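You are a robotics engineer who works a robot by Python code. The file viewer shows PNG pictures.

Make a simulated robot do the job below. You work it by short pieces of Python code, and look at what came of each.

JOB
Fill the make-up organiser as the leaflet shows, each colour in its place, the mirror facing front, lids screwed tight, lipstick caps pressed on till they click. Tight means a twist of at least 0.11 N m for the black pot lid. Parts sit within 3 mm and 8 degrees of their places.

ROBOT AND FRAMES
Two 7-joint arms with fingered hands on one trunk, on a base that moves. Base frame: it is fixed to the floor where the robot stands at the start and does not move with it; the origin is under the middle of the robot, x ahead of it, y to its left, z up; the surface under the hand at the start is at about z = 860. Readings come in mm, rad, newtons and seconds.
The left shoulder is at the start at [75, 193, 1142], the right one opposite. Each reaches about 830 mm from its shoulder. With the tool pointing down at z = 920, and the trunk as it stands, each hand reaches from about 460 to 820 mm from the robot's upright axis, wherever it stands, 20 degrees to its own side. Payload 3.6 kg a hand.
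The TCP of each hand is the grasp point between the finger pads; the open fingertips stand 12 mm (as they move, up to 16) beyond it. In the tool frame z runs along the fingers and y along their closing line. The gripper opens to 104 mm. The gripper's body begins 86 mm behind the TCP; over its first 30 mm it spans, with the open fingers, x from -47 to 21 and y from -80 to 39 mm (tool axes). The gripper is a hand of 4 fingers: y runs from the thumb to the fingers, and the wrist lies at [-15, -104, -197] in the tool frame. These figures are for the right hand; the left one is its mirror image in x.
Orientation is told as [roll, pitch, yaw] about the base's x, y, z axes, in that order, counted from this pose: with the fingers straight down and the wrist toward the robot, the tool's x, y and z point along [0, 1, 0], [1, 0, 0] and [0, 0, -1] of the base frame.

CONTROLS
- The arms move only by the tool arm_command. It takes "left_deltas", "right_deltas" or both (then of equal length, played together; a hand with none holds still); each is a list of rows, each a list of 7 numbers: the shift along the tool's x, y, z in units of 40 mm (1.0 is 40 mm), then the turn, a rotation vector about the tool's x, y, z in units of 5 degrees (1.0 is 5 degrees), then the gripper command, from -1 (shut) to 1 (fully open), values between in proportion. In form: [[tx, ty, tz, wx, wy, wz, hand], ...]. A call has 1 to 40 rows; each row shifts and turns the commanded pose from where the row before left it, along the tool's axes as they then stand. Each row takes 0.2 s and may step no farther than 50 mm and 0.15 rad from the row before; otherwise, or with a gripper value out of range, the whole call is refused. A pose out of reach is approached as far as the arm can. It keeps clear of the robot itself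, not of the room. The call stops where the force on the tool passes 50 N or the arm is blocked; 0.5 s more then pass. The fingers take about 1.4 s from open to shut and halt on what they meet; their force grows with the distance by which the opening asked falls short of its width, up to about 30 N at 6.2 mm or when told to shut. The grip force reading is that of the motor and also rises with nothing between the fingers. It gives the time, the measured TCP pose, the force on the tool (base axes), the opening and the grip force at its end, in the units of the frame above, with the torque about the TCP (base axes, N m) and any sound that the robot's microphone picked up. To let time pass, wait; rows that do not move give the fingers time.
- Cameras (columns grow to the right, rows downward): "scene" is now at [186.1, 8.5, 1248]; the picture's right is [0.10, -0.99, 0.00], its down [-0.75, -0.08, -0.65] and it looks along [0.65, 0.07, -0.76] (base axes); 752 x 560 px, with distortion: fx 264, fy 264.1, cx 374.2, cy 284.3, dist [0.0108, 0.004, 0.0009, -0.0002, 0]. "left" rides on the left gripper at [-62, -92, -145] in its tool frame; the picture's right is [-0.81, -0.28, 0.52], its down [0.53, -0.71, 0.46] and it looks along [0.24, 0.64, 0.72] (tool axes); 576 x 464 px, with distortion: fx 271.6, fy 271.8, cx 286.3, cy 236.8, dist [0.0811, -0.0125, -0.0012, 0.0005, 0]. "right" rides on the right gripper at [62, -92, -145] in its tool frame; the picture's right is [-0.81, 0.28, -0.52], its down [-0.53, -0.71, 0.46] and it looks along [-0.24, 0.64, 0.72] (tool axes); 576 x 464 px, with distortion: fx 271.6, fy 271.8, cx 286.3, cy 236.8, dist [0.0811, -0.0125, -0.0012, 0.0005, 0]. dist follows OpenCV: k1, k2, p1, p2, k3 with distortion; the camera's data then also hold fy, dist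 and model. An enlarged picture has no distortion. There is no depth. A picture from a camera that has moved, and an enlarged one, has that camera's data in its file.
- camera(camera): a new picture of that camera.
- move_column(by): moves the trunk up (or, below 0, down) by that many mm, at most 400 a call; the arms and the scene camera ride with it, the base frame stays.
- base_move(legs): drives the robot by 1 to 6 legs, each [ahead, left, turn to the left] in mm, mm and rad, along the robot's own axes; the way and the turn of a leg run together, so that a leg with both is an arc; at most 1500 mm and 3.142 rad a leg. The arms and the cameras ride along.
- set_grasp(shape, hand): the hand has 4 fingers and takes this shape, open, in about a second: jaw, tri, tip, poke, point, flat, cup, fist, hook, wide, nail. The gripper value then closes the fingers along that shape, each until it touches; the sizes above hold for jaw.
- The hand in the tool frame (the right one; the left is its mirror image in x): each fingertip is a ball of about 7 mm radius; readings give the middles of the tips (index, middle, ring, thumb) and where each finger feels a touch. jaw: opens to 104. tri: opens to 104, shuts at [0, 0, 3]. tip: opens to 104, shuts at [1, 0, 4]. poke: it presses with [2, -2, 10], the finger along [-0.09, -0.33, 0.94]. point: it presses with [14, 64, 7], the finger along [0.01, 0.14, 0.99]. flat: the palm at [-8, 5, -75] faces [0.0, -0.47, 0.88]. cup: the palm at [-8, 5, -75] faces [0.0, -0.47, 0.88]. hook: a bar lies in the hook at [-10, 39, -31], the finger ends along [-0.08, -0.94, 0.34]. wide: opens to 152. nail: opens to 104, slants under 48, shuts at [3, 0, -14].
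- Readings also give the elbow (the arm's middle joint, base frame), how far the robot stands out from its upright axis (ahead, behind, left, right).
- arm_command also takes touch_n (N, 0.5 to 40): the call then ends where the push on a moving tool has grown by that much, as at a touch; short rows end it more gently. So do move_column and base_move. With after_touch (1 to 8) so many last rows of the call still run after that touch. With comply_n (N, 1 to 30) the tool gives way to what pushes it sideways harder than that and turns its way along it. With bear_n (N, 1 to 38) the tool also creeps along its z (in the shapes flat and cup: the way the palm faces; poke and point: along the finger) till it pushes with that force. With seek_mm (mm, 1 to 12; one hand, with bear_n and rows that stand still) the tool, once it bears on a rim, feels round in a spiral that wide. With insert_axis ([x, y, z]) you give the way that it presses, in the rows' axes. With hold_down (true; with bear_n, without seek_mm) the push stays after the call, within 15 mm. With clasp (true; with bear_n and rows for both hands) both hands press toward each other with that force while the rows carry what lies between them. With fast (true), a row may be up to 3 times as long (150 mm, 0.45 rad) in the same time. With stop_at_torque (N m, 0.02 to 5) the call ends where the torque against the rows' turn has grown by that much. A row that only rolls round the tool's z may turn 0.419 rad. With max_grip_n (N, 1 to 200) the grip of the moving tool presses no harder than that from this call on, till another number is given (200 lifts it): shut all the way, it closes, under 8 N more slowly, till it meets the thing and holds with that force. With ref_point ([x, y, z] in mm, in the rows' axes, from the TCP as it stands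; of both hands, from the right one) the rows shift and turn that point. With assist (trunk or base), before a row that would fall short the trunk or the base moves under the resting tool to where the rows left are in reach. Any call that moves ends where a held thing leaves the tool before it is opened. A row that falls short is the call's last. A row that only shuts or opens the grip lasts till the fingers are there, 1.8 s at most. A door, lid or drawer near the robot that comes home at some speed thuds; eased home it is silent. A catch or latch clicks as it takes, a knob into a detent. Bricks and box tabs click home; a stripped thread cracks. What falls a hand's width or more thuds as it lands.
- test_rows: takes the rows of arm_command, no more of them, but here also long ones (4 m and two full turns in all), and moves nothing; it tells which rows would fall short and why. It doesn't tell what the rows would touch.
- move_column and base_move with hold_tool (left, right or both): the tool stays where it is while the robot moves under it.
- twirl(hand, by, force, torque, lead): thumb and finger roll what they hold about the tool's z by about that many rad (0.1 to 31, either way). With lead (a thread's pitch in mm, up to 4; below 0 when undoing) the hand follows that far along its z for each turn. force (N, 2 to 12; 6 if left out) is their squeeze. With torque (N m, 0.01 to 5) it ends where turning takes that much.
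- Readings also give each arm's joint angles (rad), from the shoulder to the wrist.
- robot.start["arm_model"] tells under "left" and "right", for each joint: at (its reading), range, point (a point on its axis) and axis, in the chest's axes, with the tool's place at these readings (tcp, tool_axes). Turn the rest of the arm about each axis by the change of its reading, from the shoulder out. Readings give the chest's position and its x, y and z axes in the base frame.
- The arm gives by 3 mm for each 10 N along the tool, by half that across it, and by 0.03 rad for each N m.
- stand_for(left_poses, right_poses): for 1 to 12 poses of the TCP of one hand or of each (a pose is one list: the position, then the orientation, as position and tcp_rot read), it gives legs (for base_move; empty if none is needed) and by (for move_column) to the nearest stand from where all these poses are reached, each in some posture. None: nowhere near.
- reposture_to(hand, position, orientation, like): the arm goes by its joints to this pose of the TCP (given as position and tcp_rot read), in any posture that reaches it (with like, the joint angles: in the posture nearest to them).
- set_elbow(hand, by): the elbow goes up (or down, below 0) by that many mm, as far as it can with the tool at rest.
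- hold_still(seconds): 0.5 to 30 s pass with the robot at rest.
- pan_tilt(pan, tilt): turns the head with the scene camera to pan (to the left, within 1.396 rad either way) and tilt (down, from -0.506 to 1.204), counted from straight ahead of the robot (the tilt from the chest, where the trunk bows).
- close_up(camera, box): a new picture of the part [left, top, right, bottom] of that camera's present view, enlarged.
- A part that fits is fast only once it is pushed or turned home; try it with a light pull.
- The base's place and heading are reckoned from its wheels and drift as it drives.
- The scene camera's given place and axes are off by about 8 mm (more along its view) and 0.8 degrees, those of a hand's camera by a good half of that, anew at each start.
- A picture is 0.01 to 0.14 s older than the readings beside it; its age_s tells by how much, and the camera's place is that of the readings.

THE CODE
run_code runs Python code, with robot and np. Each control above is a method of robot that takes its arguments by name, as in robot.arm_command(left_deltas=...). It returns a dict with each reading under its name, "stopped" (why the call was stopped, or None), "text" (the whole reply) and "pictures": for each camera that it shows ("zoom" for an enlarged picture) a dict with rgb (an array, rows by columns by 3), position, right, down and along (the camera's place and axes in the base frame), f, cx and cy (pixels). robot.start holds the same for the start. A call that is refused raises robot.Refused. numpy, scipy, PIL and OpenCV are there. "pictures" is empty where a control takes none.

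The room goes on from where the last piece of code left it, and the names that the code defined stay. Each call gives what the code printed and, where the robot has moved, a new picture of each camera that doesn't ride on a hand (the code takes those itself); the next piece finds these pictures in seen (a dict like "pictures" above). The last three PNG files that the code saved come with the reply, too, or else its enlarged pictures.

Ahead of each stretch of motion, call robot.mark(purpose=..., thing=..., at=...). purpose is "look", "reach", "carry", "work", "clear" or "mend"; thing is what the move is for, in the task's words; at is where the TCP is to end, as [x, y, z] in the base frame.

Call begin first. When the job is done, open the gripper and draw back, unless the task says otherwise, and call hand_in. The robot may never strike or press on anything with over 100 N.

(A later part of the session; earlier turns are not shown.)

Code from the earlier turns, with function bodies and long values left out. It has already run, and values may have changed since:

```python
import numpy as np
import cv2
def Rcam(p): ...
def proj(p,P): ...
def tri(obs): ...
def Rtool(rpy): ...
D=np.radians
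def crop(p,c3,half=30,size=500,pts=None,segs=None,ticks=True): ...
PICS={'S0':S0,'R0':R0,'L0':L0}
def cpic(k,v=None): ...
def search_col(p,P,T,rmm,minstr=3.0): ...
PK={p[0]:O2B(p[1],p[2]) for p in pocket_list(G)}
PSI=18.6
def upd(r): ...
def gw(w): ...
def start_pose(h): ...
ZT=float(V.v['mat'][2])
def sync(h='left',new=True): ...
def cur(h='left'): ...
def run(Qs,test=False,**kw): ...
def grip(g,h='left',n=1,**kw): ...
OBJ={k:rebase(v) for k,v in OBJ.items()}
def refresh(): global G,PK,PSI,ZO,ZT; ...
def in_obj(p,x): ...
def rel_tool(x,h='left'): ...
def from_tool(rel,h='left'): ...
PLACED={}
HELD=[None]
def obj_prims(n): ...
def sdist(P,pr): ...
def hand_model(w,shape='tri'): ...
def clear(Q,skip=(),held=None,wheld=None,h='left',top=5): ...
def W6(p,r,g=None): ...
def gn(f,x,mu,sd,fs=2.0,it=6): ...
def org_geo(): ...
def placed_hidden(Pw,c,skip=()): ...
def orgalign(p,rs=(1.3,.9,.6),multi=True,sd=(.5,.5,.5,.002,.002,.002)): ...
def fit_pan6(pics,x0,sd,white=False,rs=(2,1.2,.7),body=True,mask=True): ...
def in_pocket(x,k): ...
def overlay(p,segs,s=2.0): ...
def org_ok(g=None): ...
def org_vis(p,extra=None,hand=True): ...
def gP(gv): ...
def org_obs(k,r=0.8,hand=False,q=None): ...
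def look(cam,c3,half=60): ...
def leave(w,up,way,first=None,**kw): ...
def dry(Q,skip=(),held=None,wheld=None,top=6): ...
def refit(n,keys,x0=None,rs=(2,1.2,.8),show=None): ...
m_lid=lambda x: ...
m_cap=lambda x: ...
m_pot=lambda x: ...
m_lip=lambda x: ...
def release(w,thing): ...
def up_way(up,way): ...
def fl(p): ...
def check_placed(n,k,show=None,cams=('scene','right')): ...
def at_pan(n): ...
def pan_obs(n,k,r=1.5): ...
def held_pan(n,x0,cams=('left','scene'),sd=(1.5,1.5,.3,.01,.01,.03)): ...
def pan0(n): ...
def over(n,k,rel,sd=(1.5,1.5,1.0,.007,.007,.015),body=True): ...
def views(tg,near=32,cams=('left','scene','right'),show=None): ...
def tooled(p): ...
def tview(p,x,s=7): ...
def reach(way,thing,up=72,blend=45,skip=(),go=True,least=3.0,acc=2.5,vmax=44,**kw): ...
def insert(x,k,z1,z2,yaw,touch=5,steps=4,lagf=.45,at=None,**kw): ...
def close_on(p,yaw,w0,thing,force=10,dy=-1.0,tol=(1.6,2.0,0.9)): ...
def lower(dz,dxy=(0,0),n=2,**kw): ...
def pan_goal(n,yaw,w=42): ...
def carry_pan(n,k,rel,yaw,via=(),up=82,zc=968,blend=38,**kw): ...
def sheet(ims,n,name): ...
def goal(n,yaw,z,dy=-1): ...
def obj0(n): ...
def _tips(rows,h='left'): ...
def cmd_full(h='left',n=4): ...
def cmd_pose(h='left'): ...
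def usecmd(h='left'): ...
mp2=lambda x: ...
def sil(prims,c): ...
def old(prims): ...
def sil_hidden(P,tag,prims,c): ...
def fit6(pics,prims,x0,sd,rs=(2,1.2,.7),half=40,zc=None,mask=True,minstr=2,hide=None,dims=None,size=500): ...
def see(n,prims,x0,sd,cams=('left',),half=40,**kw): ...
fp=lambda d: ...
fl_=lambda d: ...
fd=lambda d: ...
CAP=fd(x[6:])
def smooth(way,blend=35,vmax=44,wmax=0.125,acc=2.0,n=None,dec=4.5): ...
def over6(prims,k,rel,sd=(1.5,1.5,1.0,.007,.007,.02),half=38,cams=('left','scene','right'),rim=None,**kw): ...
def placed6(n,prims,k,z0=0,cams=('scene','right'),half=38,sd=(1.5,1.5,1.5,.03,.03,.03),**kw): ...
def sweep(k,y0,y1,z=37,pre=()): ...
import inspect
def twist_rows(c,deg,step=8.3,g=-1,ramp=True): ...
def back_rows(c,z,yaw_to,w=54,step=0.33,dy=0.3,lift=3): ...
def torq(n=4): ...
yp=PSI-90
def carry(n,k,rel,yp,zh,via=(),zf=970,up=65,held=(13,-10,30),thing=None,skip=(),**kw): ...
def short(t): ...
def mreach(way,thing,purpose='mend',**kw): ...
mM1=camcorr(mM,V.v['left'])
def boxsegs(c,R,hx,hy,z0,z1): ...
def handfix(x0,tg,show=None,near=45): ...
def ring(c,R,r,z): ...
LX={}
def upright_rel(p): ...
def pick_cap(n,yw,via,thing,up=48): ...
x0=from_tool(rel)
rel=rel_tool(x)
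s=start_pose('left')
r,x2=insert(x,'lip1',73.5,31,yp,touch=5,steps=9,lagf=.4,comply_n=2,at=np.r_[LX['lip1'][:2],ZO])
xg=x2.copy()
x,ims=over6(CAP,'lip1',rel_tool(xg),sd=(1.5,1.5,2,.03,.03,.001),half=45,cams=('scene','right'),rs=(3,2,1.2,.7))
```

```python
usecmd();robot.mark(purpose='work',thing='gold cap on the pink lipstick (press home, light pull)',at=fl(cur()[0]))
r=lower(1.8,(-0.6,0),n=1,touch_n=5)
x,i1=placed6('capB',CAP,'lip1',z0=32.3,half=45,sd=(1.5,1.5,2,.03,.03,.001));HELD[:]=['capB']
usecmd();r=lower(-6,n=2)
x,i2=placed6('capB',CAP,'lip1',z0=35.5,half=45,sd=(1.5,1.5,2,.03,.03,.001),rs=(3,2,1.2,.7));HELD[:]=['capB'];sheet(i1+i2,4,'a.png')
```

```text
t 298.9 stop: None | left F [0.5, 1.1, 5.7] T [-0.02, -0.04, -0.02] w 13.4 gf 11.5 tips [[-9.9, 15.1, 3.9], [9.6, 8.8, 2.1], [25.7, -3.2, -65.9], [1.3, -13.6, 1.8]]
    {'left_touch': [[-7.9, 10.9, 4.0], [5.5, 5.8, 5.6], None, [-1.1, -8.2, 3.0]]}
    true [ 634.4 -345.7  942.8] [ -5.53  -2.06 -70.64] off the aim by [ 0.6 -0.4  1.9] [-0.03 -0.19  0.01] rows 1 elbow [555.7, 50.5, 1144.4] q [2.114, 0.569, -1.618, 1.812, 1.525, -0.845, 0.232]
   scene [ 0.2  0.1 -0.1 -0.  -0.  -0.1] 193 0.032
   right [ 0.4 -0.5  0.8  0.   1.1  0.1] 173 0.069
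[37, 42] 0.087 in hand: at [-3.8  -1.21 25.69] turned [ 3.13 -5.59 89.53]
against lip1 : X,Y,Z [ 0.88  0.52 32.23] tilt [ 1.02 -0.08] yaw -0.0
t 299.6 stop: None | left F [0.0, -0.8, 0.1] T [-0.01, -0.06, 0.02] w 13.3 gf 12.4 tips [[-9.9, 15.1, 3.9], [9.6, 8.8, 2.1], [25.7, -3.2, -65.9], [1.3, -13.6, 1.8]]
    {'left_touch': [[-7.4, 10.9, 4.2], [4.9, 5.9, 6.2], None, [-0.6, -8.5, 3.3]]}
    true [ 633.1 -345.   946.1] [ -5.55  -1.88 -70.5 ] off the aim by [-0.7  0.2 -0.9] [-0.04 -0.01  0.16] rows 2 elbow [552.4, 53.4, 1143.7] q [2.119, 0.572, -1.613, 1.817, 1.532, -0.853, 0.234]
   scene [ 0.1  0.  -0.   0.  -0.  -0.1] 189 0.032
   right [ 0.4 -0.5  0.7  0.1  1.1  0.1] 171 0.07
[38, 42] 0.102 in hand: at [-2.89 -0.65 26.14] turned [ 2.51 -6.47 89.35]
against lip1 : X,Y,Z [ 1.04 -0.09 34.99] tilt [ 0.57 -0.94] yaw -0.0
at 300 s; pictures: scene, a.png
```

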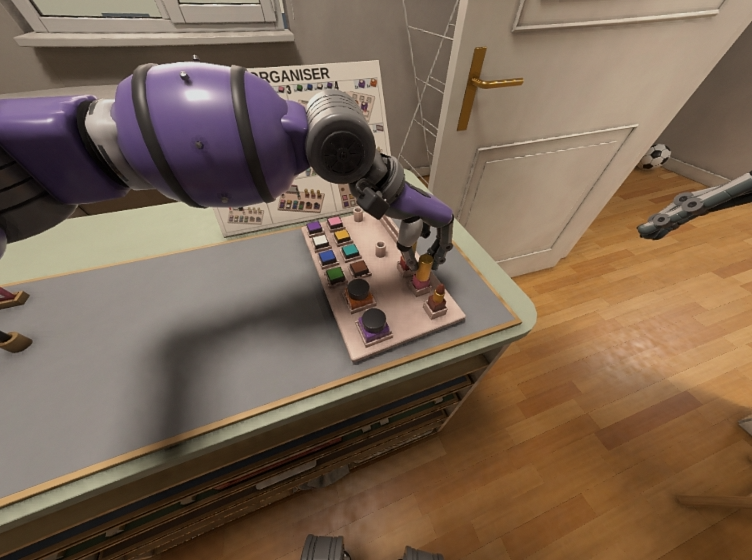

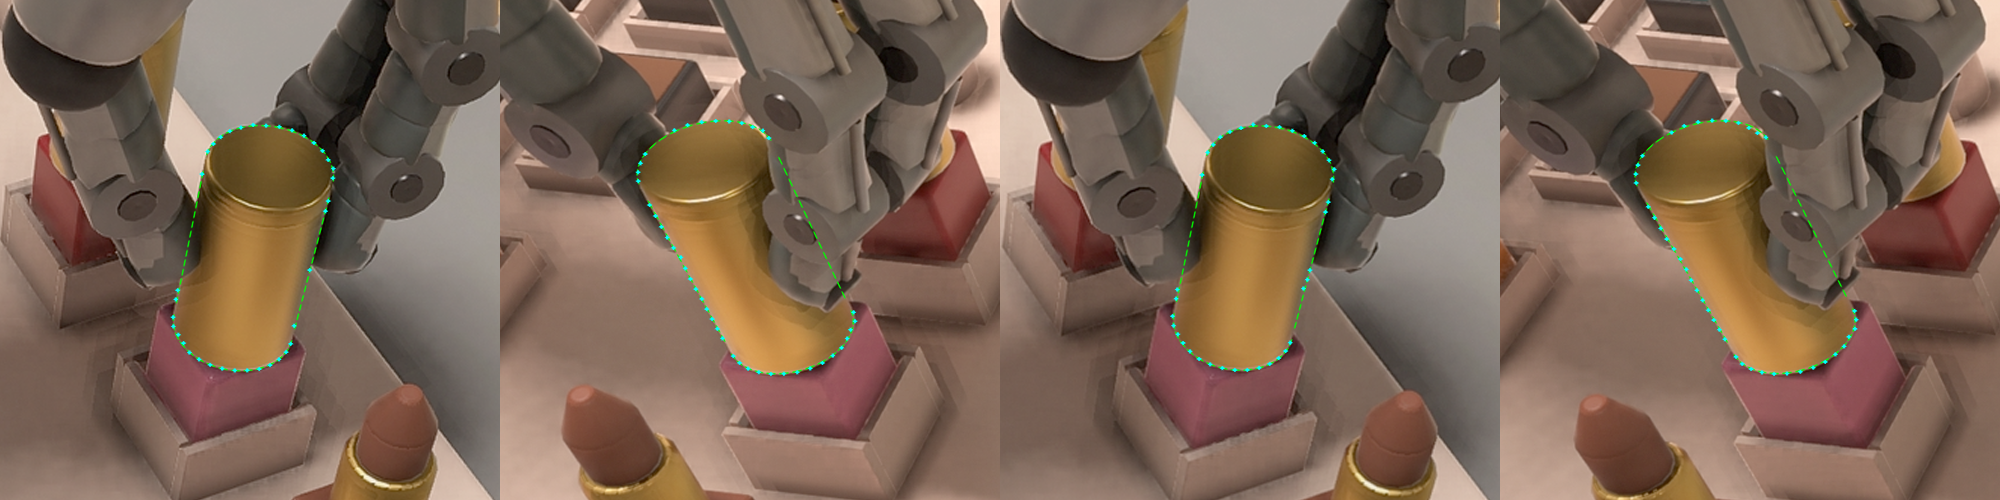

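```python
robot.mark(purpose='work',thing='capped pink lipstick back onto the pocket floor',at=fl(cur()[0]-[0,0,3]))
r=lower(3.4,(-0.4,0),n=2,touch_n=5,comply_n=2)
r=release(44,'gold cap on the pink lipstick')
HELD[:]=[None];PLACED['capB']=[PK['lip1'][0],PK['lip1'][1],D(PSI),ZO+32]
print(OBJ['capC'],OBJ['brushT'],OBJ['brushK'],obj_prims('brushT'))
for yw in (10,25,36,50):
    p,_=goal('capC',yw,27.5,dy=-2.0)
    reach([(620,-40,1015,-40+yw/2,None,(0,0)),(p[0]-3,p[1]-30,1025,yw),(p[0]-3,p[1]+4,975,yw),(p[0],p[1],935,yw),(p[0],p[1],p[2],yw)],'third gold cap',up=48,blend=30,acc=2,go=False)
```

```text
t 300.4 stop: None | left F [0.1, -0.6, 1.2] T [0.0, 0.0, -0.02] w 13.3 gf 12.5 tips [[-9.9, 15.1, 3.9], [9.6, 8.8, 2.1], [25.7, -3.2, -65.9], [1.3, -13.6, 1.8]]
    {'left_touch': [[-7.3, 10.8, 4.4], [5.2, 6.2, 5.2], None, [-1.0, -9.0, 3.1]]}
    true [ 634.2 -344.7  943.7] [ -5.47  -1.93 -70.56] off the aim by [0.7 0.2 1. ] [ 0.09 -0.05 -0.06] rows 2 elbow [556.3, 52.6, 1144.8] q [2.114, 0.571, -1.614, 1.812, 1.527, -0.85, 0.23]
t 301.9 stop: None | left F [0.0, 0.5, 0.1] T [-0.01, -0.03, -0.06] w 44.4 gf 0.1 tips [[-8.3, 29.0, 4.1], [9.2, 29.7, 3.0], [25.0, -6.4, -55.7], [-0.4, -29.8, 2.4]]
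    {'left_mean force': [0.09, 0.29, 0.47], 'right_mean force': [-0.18, 0.03, 0.01]}
    true [ 634.1 -344.3  943.2] [ -5.48  -1.87 -70.56] off the aim by [-0.1  0.3 -0.5] [-0.01  0.06 -0.  ] rows 1 elbow [555.3, 51.9, 1144.8] q [2.112, 0.571, -1.614, 1.812, 1.527, -0.85, 0.23]
[np.float64(526.2200182385913), np.float64(380.022905991009)] [553.5, 343] [571.5, 275.1] [('c', 553.5, 343, 6, np.float64(869.4153642238009), np.float64(959.4153642238009)), ('c', 553.5, 343, 9, np.float64(959.4153642238009), np.float64(987.4153642238009))]
24 rows ok [('brushT', (5.8, 19, 'hand')), ('capA', (6.6, 1, 'hand')), ('capC', (8.5, 24, 'hand')), ('capB', (8.9, 2, 'hand')), ('lipR', (13.6, 1, 'hand')), ('lipP', (14.9, 2, 'hand')), ('holder', (14.9, 24, 'hand')), ('mat', (17.0, 24, 'hand'))]
NOT MOVED
24 rows ok [('capA', (6.6, 1, 'hand')), ('capC', (8.5, 24, 'hand')), ('capB', (8.9, 2, 'hand')), ('brushT', (11.6, 19, 'hand')), ('lipR', (13.6, 1, 'hand')), ('lipP', (14.9, 2, 'hand')), ('mat', (17.0, 24, 'hand')), ('holder', (23.2, 24, 'hand'))]
NOT MOVED
24 rows ok [('capA', (6.6, 1, 'hand')), ('capC', (8.5, 22, 'hand')), ('capB', (8.9, 2, 'hand')), ('lipR', (13.6, 1, 'hand')), ('brushT', (14.8, 19, 'hand')), ('lipP', (14.9, 2, 'hand')), ('mat', (17.0, 24, 'hand')), ('brushK', (24.4, 16, 'hand'))]
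NOT MOVED
25 rows ok [('capA', (6.6, 1, 'hand')), ('capC', (8.5, 24, 'hand')), ('capB', (9.0, 2, 'hand')), ('lipR', (13.6, 1, 'hand')), ('lipP', (14.9, 2, 'hand')), ('mat', (17.0, 25, 'hand')), ('brushT', (19.8, 20, 'hand')), ('brushK', (24.3, 17, 'hand'))]
NOT MOVED
at 302 s; pictures: scene
```

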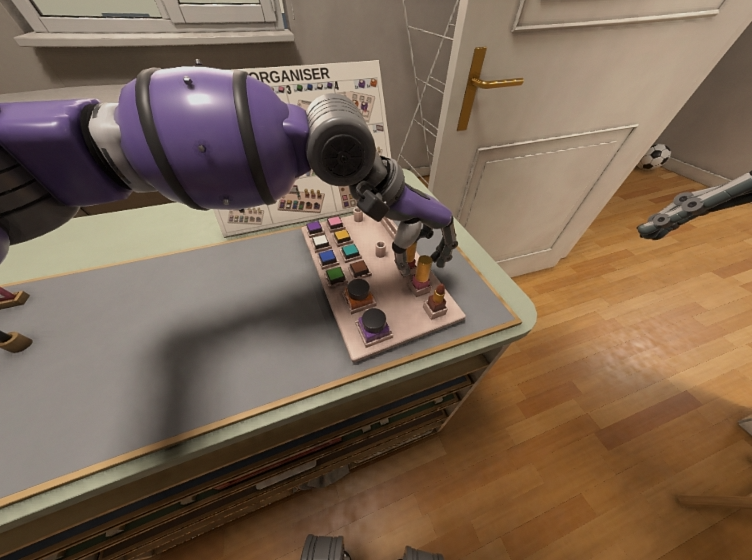

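```python
print(list(PICS.keys()), OBJ['mirror'], obj_prims('mirror'), obj_prims('brushK'))
def vis(p,c):
    Q=(np.array(c)-p['position'])@Rcam(p)
    if Q[2]<60: return False
    uv=proj(p,c)[0];h,w=p['rgb'].shape[:2];return 0<uv[0]<w and 0<uv[1]<h
allp={k:cpic(k) for k in PICS};allp['M1']=mM1
cT=np.r_[OBJ['brushT'][:2],ZT+60]
ks=[k for k in allp if vis(allp[k],cT)];print(ks,[round(float(allp[k]['f']/np.linalg.norm(cT-allp[k]['position'])),1) for k in ks])
ims=[]
for k in ks:
    im=crop(allp[k],np.r_[590,340,ZT+50],half=115,size=600,ticks=False);cv2.putText(im,k,(10,30),0,1,(255,255,0),2);ims.append(im)
sheet(ims,3,'a.png')
```

```text
['S0', 'R0', 'L0', 'L1', 'S1', 'R1', 'L2', 'L3', 'S2', 'R2', 'L4', 'L5', 'S3', 'R3', 'L6', 'L7', 'L8', 'L9', 'L10'] [np.float64(648.3476938001255), np.float64(392.25851717271746), np.float64(0.26086317966304945)] [('b', np.float64(648.3476938001255), np.float64(392.25851717271746), np.float64(0.26086317966304945), 3.8, 50.7, np.float64(869.4153642238009), np.float64(953.4153642238009))] [('c', 571.5, 275.1, 6, np.float64(869.4153642238009), np.float64(959.4153642238009)), ('c', 571.5, 275.1, 13, np.float64(959.4153642238009), np.float64(987.4153642238009))]
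['S0', 'L0', 'S1', 'R1', 'L3', 'L8', 'M1'] [2.5, 3.0, 2.5, 1.4, 3.5, 4.9, 4.6]
at 302 s; pictures: a.png
```

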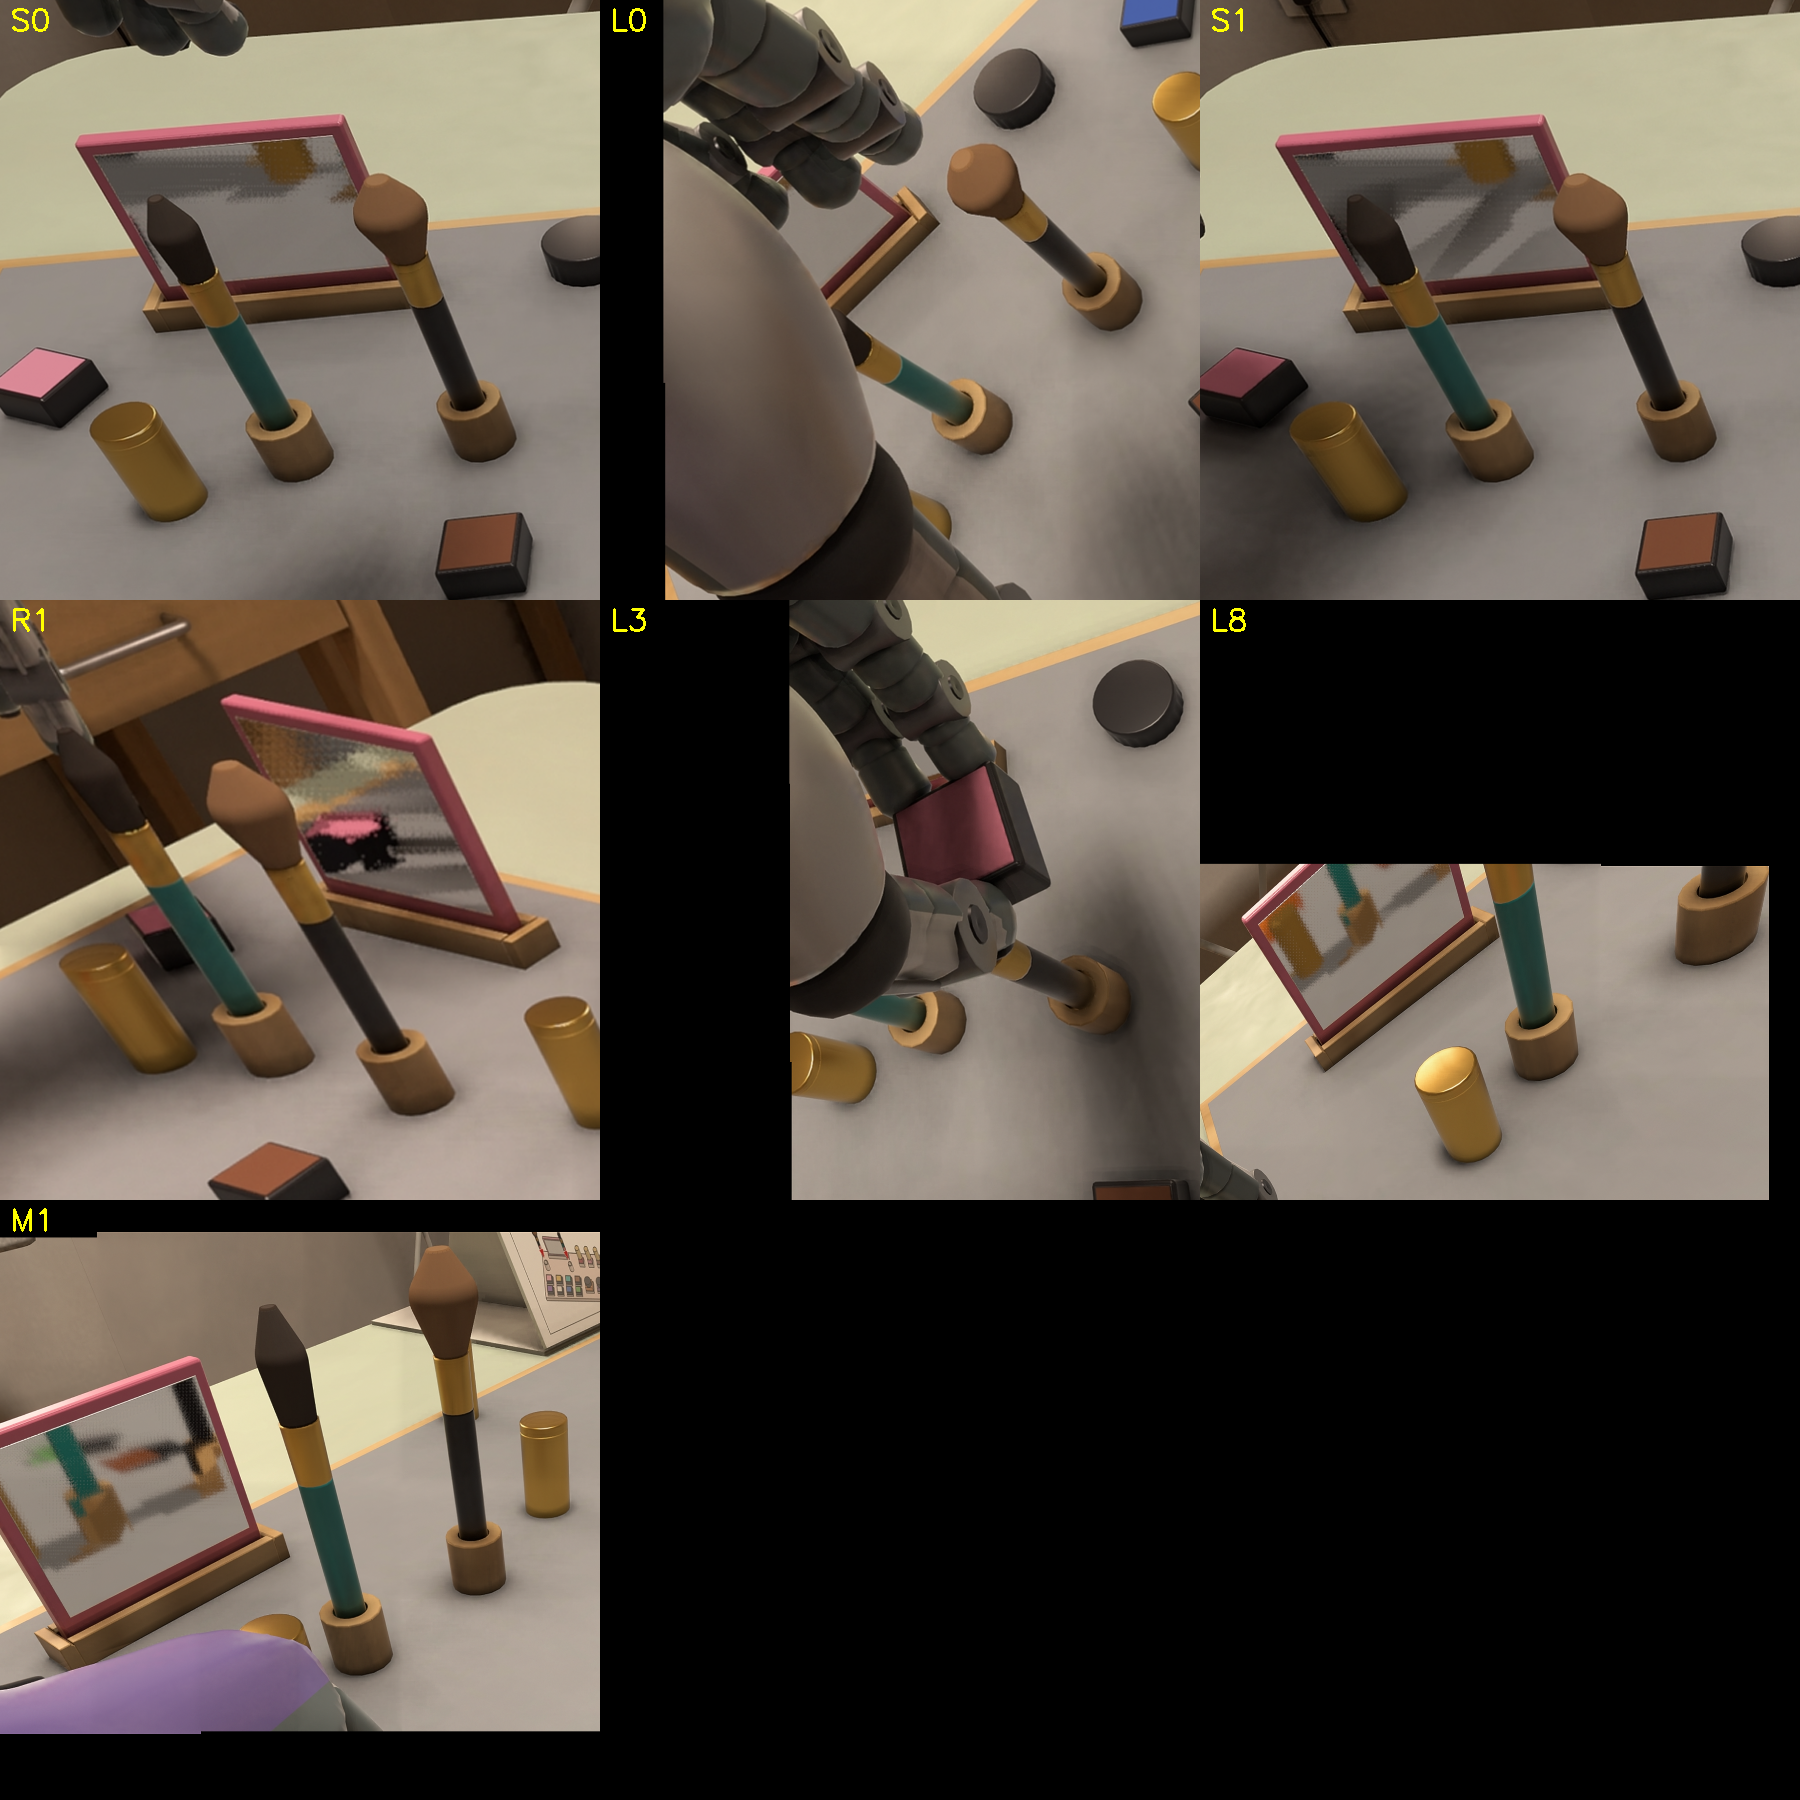

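```python
def uncrop(p,c3,half,size,q):
    uv=proj(p,c3)[0];d=(np.array(c3)-p['position'])@Rcam(p)[:,2];h=half*p['f']/d;return uv-h+np.array(q,float)*2*h/size
c3=np.r_[590,340,ZT+50]
pts_={'Ttop':{'S0':(156,199),'R1':(70,132),'M1':(268,107)},'Ktop':{'S0':(378,179),'R1':(225,166),'M1':(439,50),'L0':(363,164)},
'Thold':{'S0':(275,421),'R1':(247,411),'M1':(351,412),'L0':(359,408)},'Khold':{'S0':(467,401),'R1':(391,447),'M1':(472,336),'L0':(491,281)},
'mirR':{'S0':(343,119),'R1':(421,139),'M1':(195,159)},'mirL':{'S0':(79,141),'R1':(228,99),'L8':(46,318)}}
TP3={}
for n,o in pts_.items():
    X,e=tri([(allp[k],uncrop(allp[k],c3,115,600,q)) for k,q in o.items()]);TP3[n]=X;print(n,X.round(1),round(X[2]-ZT,1),e)
print(np.linalg.norm(TP3['mirR']-TP3['mirL']))
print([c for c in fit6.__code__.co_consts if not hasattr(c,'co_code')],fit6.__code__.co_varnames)
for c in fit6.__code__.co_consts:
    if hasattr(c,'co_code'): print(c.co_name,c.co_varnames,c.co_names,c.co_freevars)
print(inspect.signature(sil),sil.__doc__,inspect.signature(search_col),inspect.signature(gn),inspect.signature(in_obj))
```

```text
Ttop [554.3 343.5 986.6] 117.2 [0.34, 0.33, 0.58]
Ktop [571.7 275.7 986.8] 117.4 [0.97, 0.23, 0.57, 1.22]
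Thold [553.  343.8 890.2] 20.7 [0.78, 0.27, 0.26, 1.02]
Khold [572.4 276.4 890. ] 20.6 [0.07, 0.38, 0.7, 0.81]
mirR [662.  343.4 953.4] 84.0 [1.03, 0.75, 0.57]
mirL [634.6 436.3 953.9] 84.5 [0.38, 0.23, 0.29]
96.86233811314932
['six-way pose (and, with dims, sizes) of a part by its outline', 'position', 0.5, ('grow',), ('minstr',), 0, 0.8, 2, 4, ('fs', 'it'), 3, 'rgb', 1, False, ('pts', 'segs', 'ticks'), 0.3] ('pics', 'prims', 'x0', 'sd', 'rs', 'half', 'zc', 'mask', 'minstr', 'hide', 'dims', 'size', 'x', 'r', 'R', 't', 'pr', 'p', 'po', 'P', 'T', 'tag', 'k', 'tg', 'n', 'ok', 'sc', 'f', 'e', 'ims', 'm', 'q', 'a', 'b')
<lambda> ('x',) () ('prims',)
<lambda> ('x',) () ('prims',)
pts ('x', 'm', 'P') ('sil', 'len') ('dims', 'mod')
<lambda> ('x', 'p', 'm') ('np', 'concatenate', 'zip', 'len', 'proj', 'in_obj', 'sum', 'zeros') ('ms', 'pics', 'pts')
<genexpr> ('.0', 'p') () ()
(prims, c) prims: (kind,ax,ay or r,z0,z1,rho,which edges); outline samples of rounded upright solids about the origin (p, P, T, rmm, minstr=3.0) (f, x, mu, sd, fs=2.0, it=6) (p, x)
at 302 s; pictures: none, as the robot has not moved
```

```python
OBJ['brushT']=[553.6,343.6];OBJ['brushK']=[572.0,276.0]
yw=48;p,_=goal('capC',yw,27.0,dy=-1.5)
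r=reach([(620,-40,1015,-18,None,(0,0)),(p[0]-8,p[1]-30,1028,yw),(p[0]-5,p[1]+5,975,yw),(p[0],p[1],930,yw),(p[0],p[1],p[2],yw)],'third gold cap',up=48,blend=30,acc=2)
if r:
    x,ims=see('capC',CAP,obj0('capC'),(3,3,.4,.004,.004,.01),half=40,rs=(3,2,1.2,.7));xC=x.copy();sheet(ims,1,'a.png')
    print('commanded',cmd_pose())
```

```text
25 rows ok [('capA', (6.6, 1, 'hand')), ('capB', (9.0, 2, 'hand')), ('capC', (9.0, 24, 'hand')), ('lipR', (13.5, 1, 'hand')), ('lipP', (14.9, 2, 'hand')), ('mat', (16.5, 25, 'hand')), ('brushT', (21.3, 25, 'hand')), ('brushK', (26.5, 17, 'hand'))]
t 307.2 stop: None | left F [0.2, 0.2, -0.8] T [0.01, -0.01, 0.01] w 44.6 gf 0.1 tips [[-8.3, 29.0, 4.1], [9.2, 29.7, 3.0], [25.0, -6.4, -55.7], [-0.4, -29.8, 2.4]]
    true [527.5 382.7 896.2] [ 0.02  0.13 48.08] off the aim by [ 0.3  1.6 -0.3] [0.02 0.13 0.08] rows 25 elbow [165.5, 249.8, 1089.9] q [2.402, 2.161, -1.843, 1.845, 0.953, -1.129, 0.81]
capC at [526.9 379.4 869.6] [-0.  -0.1 48.1] [56] 0.097 in hand: at [-1.78 -2.83 26.54] turned [-0.04 -0.22 -0.  ]
commanded [[526.75 381.25 896.75]]
at 307 s; pictures: scene, a.png
```

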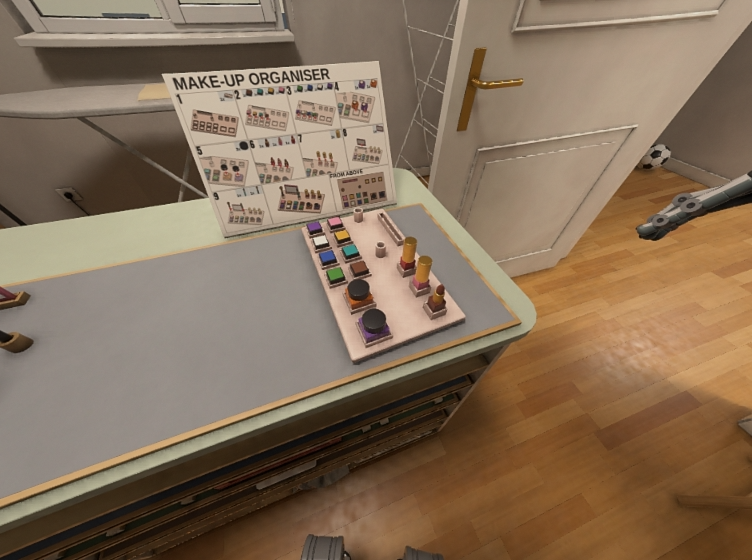

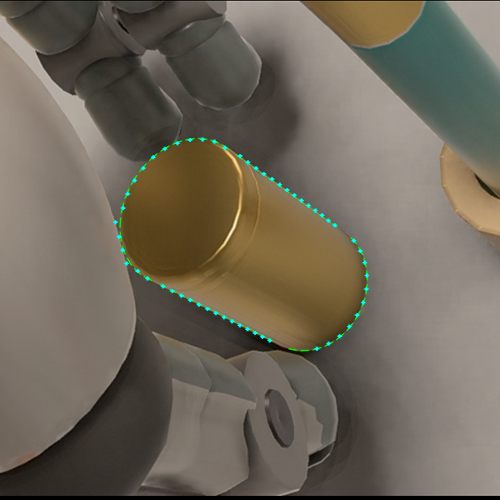

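```python
usecmd();Rt=Rtool([0,0,D(yw)]);t=np.r_[xC[:2],896.5]-Rt@[0,-0.6,0]
robot.mark(purpose='reach',thing='third gold cap',at=fl(t))
r=run({'left':np.array([np.r_[t,0,0,D(yw),gw(34)]])})
x,i1=see('capC',CAP,xC,(2,2,.4,.004,.004,.01),half=40);xC=x.copy();d=rel_tool(x)[1]
if abs(d[0])<1.5 and abs(d[1]+0.5)<2:
    r=grip(-1,n=2,max_grip_n=12);HELD[:]=['capC']
    x,ims=see('capC',CAP,xC,(1.5,1.5,.5,.04,.04,.001),half=40,rs=(3,2,1.2,.7));rel=rel_tool(x);sheet(i1+ims,2,'a.png')
```

```text
t 307.9 stop: None | left F [0.1, -0.1, -0.2] T [0.03, 0.01, -0.04] w 36.5 gf 5.1 tips [[-8.8, 25.0, 3.4], [9.3, 23.9, 4.1], [25.0, -6.4, -55.7], [-0.4, -25.1, 2.7]]
    true [527.6 379.7 895.9] [ 0.09  0.08 48.17] off the aim by [ 0.3 -0.2 -0.6] [0.09 0.08 0.17] rows 1 elbow [165.5, 249.8, 1089.9] q [2.4, 2.159, -1.845, 1.85, 0.949, -1.131, 0.819]
capC at [526.2 378.5 869.4] [ 0.1 -0.2 48.1] [44] 0.087 in hand: at [ 0.21 -1.71 26.54] turned [ 0.02 -0.28 -0.09]
t 309.4 stop: None | left F [-1.1, -0.6, 0.1] T [0.0, -0.02, -0.01] w 16.1 gf 7.2 tips [[-9.2, 14.1, 3.9], [9.4, 15.0, 3.0], [25.4, -7.4, -56.8], [-0.6, -16.5, 2.9]]
    {'left_mean force': [-0.33, -0.04, 0.14], 'left_touch': [[-4.7, 9.9, 5.0], [7.2, 10.1, 3.3], None, [0.6, -10.6, 3.8]], 'right_mean force': [-0.01, -0.09, 0.17]}
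    true [527.6 379.7 895.9] [ 0.08  0.1  48.16] off the aim by [ 0.   0.1 -0. ] [-0.01  0.01 -0.01] rows 2 elbow [165.5, 249.8, 1089.9] q [2.4, 2.159, -1.845, 1.85, 0.949, -1.131, 0.819]
capC at [525.4 380.1 869.7] [ 0.8  4.5 48.1] [30] 0.073 in hand: at [ 1.79 -1.14 26.22] turned [ 0.7   4.39 -0.09]
at 309 s; pictures: scene, a.png
```

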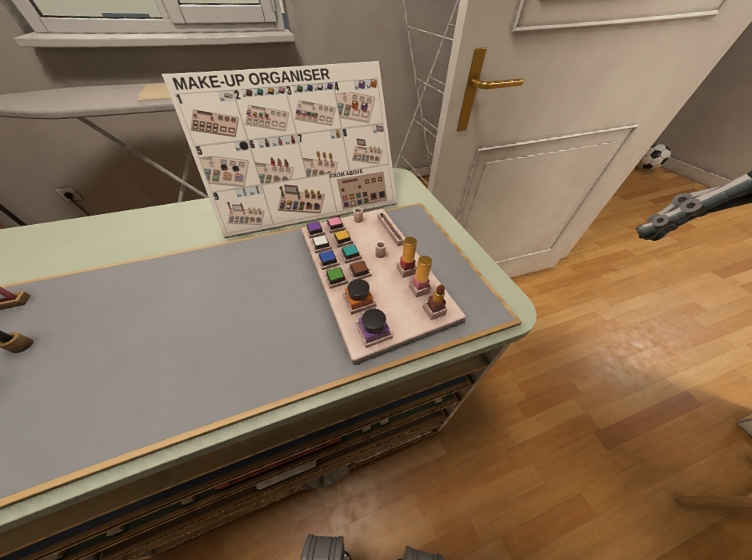

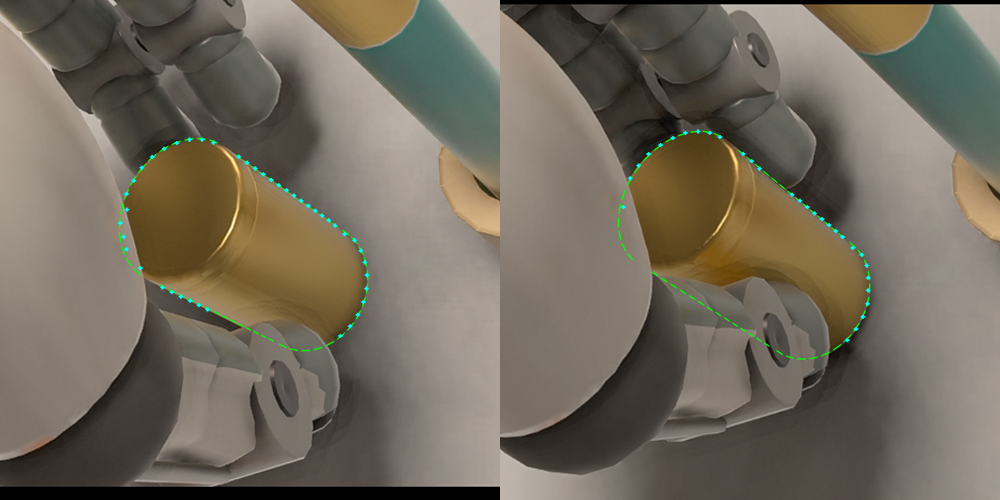

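```python
s=start_pose('left')
r=carry('capC','lip2',rel,yp,75,via=[(s[0]-6,s[1]+5,980,48),(s[0]-12,s[1]-20,1038,46),(590,-40,1025,-20)],zf=1008,up=25,held=(12,-14,27),thing='third gold cap')
if r and not r['stopped']:
    x,ims=over6(CAP,'lip2',rel,sd=(2,2,1.5,.04,.04,.001),half=45,rs=(4,3,2,1.2,.7),cams=('scene','right'));sheet(ims,2,'a.png')
```

```text
24 rows ok [('mat', (3.0, 1, 'hand')), ('lipB', (6.8, 24, 'hand')), ('brushT', (19.4, 5, 'hand')), ('holder', (19.6, 1, 'hand')), ('brushK', (26.0, 7, 'hand')), ('capB', (28.9, 24, 'hand')), ('lipP', (34.4, 24, 'hand')), ('lip2', (57.6, 24, 'hand'))]
t 314.5 stop: None | left F [-0.1, -0.8, 1.1] T [0.0, -0.01, 0.0] w 15.9 gf 8.6 tips [[-9.1, 11.0, 2.2], [7.3, 14.2, 3.2], [25.6, -4.3, -65.9], [-0.6, -16.5, 2.9]]
    {'left_touch': [[-4.0, 8.5, 2.5], [7.8, 9.7, 2.5], None, [2.4, -10.1, 3.4]]}
    true [ 579.2 -363.4  984.4] [ -0.6   -4.4  -71.03] off the aim by [-0.9 -0.8 -2.2] [ 0.1  -0.01 -0.06] rows 24 elbow [556.6, 42.5, 1169.6] q [2.187, 0.55, -1.58, 2.046, 1.318, -0.92, 0.548]
   scene [ 0.2  0.  -0.1 -0.1  0.  -0. ] 222 0.033
   right [ 0.5 -0.4  0.5  0.   1.   0.7] 190 0.089
[34, 39] 0.056 in hand: at [ 1.    0.01 24.78] turned [-0.28  1.61 -0.12]
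against lip2 : X,Y,Z [ 1.8   1.5  74.32] tilt [-0.87 -2.79] yaw -0.05
at 315 s; pictures: scene, a.png
```

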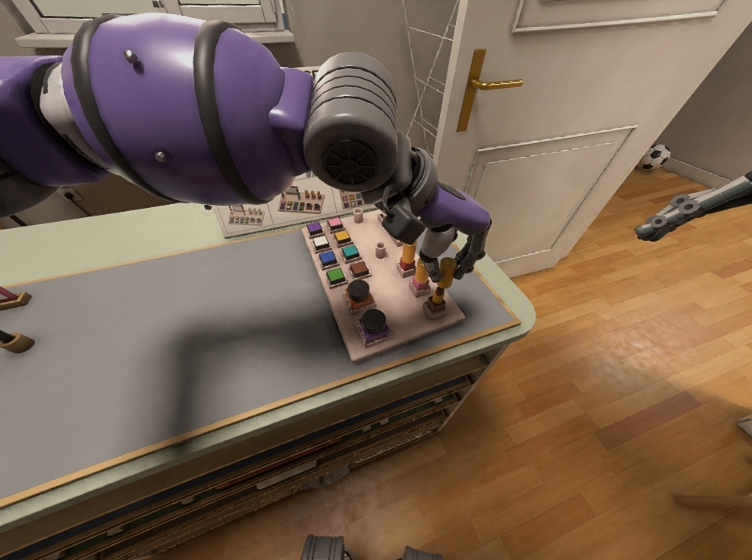

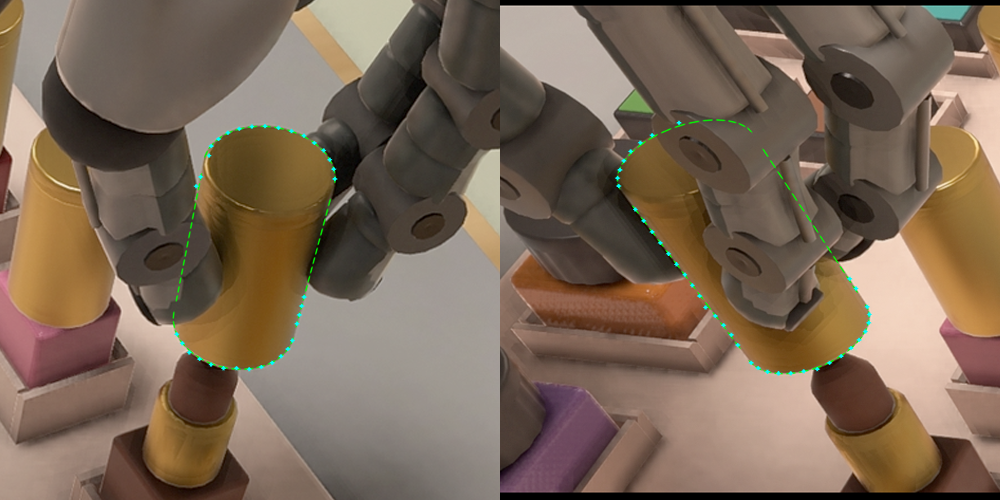

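```python
robot.mark(purpose='carry',thing='gold cap onto the brown lipstick',at=fl(PK['lip2']+[0,0,58]))
r,x2=insert(x,'lip2',72,30.5,yp,touch=6,steps=9,lagf=.4,comply_n=2,at=np.r_[LX['lip2'][:2],ZO])
print([ (k,v) for k,v in r.items() if 'sound' in k or 'heard' in k])
xg=x2.copy();xg[:2]=LX['lip2'][:2];xg[2]=max(xg[2],ZO+32)
x,ims=over6(CAP,'lip2',rel_tool(xg),sd=(1.5,1.5,2,.03,.03,.001),half=45,cams=('scene','right'),rs=(3,2,1.2,.7));sheet(ims,2,'a.png')
```

```text
t 316.9 stop: None | left F [-0.4, 1.3, 3.8] T [-0.01, -0.03, 0.01] w 14.5 gf 12.2 tips [[-9.1, 12.0, 4.2], [8.7, 14.4, 3.0], [25.6, -4.3, -65.9], [-0.5, -15.3, 3.0]]
    {'left_touch': [[-5.7, 8.7, 4.1], [7.2, 10.9, 3.0], None, [2.1, -9.4, 3.3]], 'heard': 'snap'}
    true [ 580.  -364.4  943.2] [  0.1   -1.81 -71.12] off the aim by [-0.3 -1.2  2.5] [-0.18 -0.2  -0.12] rows 9 elbow [559.3, 33.8, 1150.9] q [2.121, 0.518, -1.628, 2.021, 1.236, -0.92, 0.557]
against lip2 : X,Y,Z [ 1.08  1.54 33.02] tilt [-0.18 -0.2 ] yaw -0.13
lag [-0.4 -0.6 -2. ] -> [ 0.  -0.4  1.3]
[('heard', 'snap')]
   scene [ 0.1  0.1 -0.1  0.1  0.1 -0.1] 145 0.027
   right [ 0.5 -0.4  0.5  0.1  1.1  0.5] 172 0.074
[33, 33] 0.06 in hand: at [ 1.95 -0.85 25.53] turned [-0.38  2.67 -0.12]
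against lip2 : X,Y,Z [ 0.13  0.71 32.25] tilt [-0.28  0.86] yaw -0.13
at 317 s; pictures: scene, a.png
```

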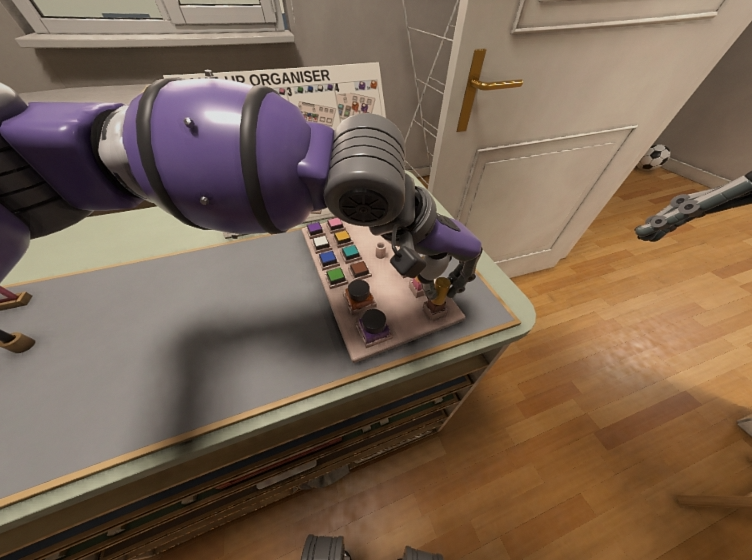

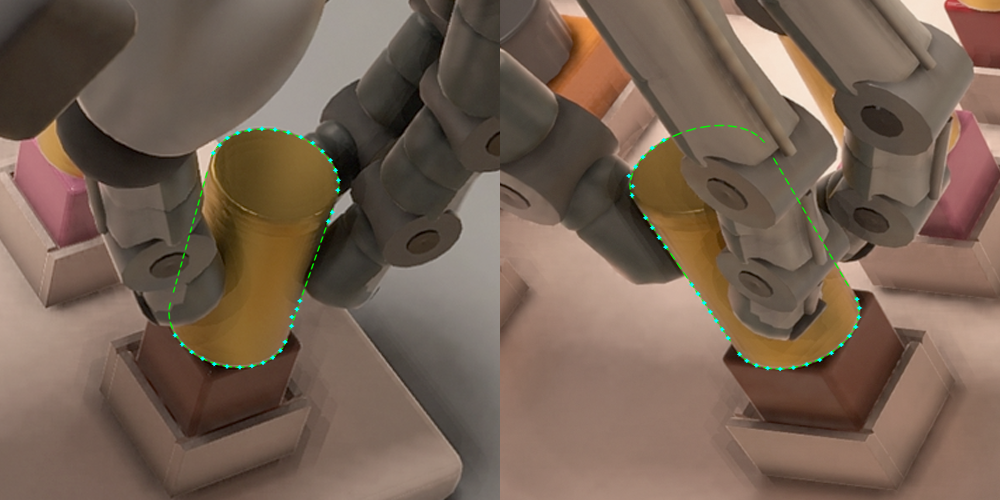

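```python
usecmd();robot.mark(purpose='work',thing='gold cap on the brown lipstick (light pull to check the click)',at=fl(cur()[0]))
r=lower(-5.5,n=2)
x,i2=placed6('capC',CAP,'lip2',z0=35.8,half=45,sd=(1.5,1.5,2,.03,.03,.001),rs=(3,2,1.2,.7));HELD[:]=['capC'];h_=x[2]-ZO-32
r=lower(h_+0.5,(0,-0.3),n=2,touch_n=5,comply_n=2)
r=release(44,'gold cap on the brown lipstick')
HELD[:]=[None];PLACED['capC']=[PK['lip2'][0],PK['lip2'][1],D(PSI),ZO+32]
x,i3=placed6('capC',CAP,'lip2',z0=32,half=45,sd=(1.5,1.5,2,.03,.03,.001));sheet(i2+i3,4,'a.png')
```

```text
t 317.6 stop: None | left F [0.6, -0.8, 0.3] T [-0.01, 0.0, 0.04] w 15.7 gf 11.8 tips [[-9.1, 12.0, 4.2], [8.7, 14.4, 3.0], [25.6, -4.3, -65.9], [0.1, -15.1, 1.8]]
    {'left_touch': [[-5.3, 8.7, 3.6], [8.4, 10.1, 2.9], None, [1.8, -10.1, 3.0]]}
    true [ 580.4 -363.3  947.7] [  0.05  -1.69 -71.11] off the aim by [0.4 0.6 0.3] [-0.14 -0.06 -0.12] rows 2 elbow [560.0, 33.9, 1155.7] q [2.128, 0.518, -1.621, 2.021, 1.248, -0.927, 0.553]
   scene [ 0.1  0.1 -0.1  0.1  0.  -0.1] 154 0.025
   right [ 0.5 -0.4  0.6  0.   1.1  0.5] 180 0.078
[33, 37] 0.048 in hand: at [ 1.12 -0.06 25.98] turned [ 3.18  0.58 90.01]
against lip2 : X,Y,Z [ 0.24  0.57 36.38] tilt [1.49 0.53] yaw 0.0
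t 318.4 stop: None | left F [-0.5, 0.2, 0.8] T [0.01, -0.01, 0.0] w 15.7 gf 11.8 tips [[-9.1, 12.0, 4.2], [8.7, 14.4, 3.0], [25.6, -4.3, -65.9], [0.1, -15.1, 1.8]]
    {'left_touch': [[-4.5, 9.4, 3.3], [7.1, 10.8, 3.2], None, [1.7, -9.8, 3.0]]}
    true [ 579.5 -363.2  943.2] [  0.13  -1.77 -71.03] off the aim by [-0.8 -0.2  0.4] [ 0.08 -0.08  0.08] rows 2 elbow [557.9, 36.3, 1155.0] q [2.119, 0.518, -1.627, 2.023, 1.236, -0.922, 0.555]
t 319.8 stop: None | left F [0.0, -0.3, -0.3] T [0.01, -0.01, 0.01] w 44.5 gf 0.0 tips [[-9.4, 29.7, 4.5], [8.2, 30.0, 3.9], [24.8, -7.4, -56.0], [-0.1, -31.2, 2.7]]
    {'left_mean force': [0.04, -0.17, 0.2], 'right_mean force': [-0.05, 0.18, -0.1]}
    true [ 579.4 -363.1  942.8] [  0.1   -1.69 -71.  ] off the aim by [-0.1  0.1 -0.5] [-0.03  0.07  0.03] rows 1 elbow [557.9, 36.3, 1155.0] q [2.117, 0.518, -1.627, 2.023, 1.236, -0.922, 0.555]
   scene [ 0.1  0.1 -0.1  0.   0.1 -0. ] 132 0.029
   right [ 0.5 -0.4  0.5  0.2  1.1  0.5] 164 0.074
[58, 41] 0.081 in hand: at [ 1.93 -0.55 25.18] turned [ 1.76  0.13 89.89]
against lip2 : X,Y,Z [ 0.24 -0.43 32.22] tilt [0.07 0.03] yaw 0.0
at 320 s; pictures: scene, a.png
```

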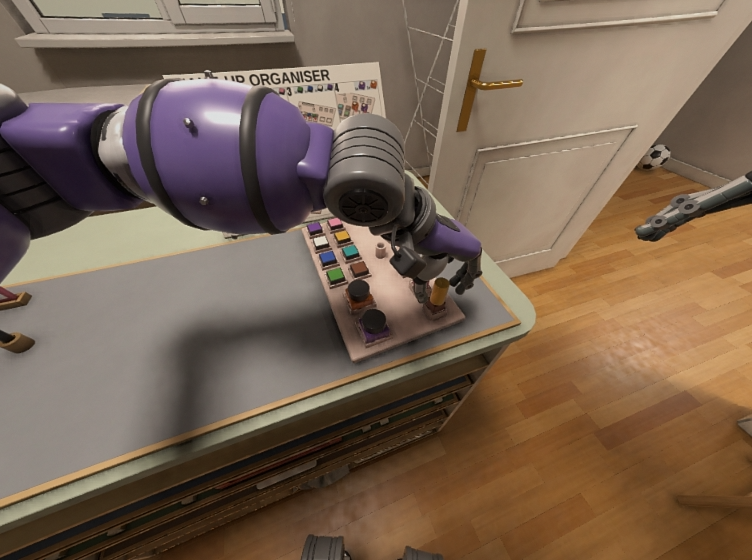

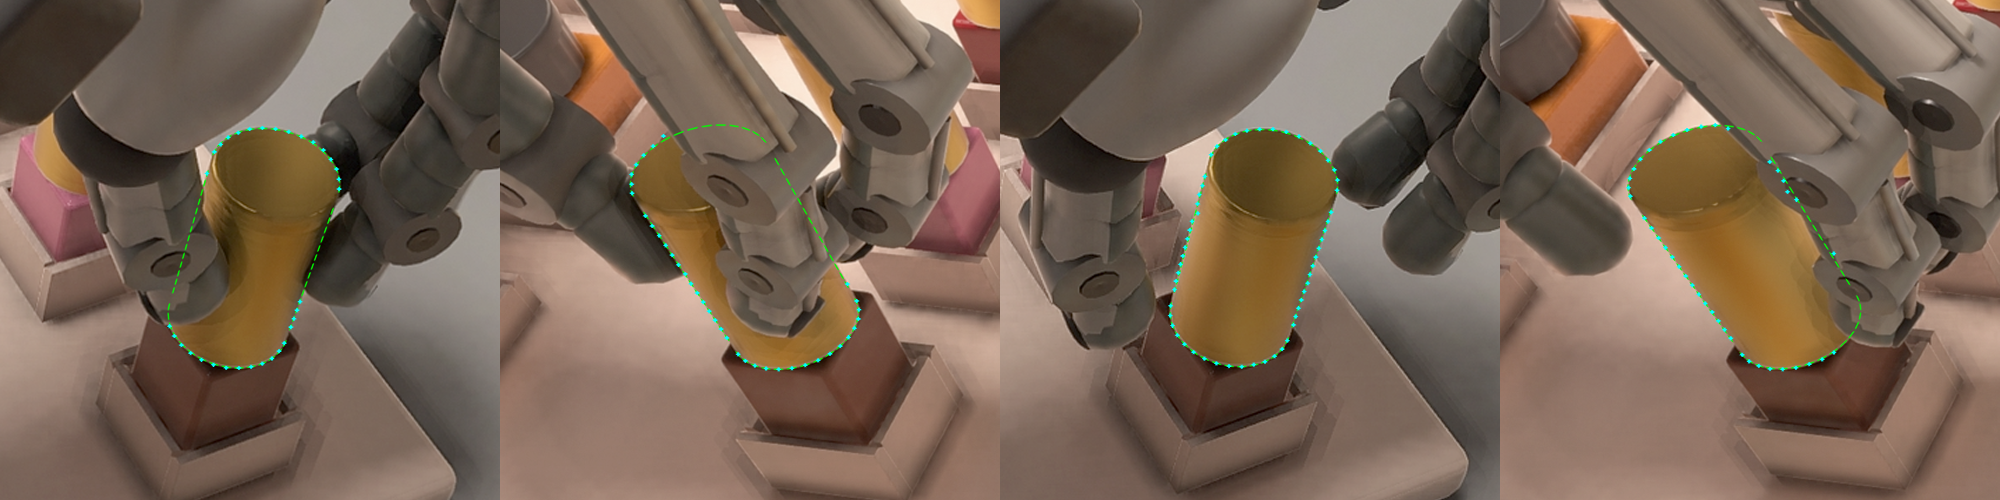

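```python
mk=[k for k in allp if vis(allp[k],np.r_[648,390,ZT+60])];print(mk)
fm=lambda d:[('b',d[0],d[1],16,d[2],1.5,'ts')]
x0=np.r_[648.3,390,ZT,0,0,D(16.4),3.7,50,84.5]
use=['S0','S1','R1','L8','M1']
o=fit6([allp[k] for k in use],fm,x0,(3,3,.01,.02,.04,.04,1,2,2),rs=(3,2,1.2,.7),half=70,zc=45,mask=False,dims=True,size=600)
xm=o[0];print(xm[:3],np.degrees(xm[3:6]),xm[6:],o[1],o[2]);sheet(o[3],3,'a.png')
```

```text
['S0', 'L0', 'L1', 'S1', 'R1', 'L2', 'L3', 'L8', 'M1']
[649.024 391.087 869.415] [ 0.264 -0.216 16.5  ] [ 3.6   49.606 85.151] [39, 40, 44, 20, 35] 0.113
at 320 s; pictures: a.png
```

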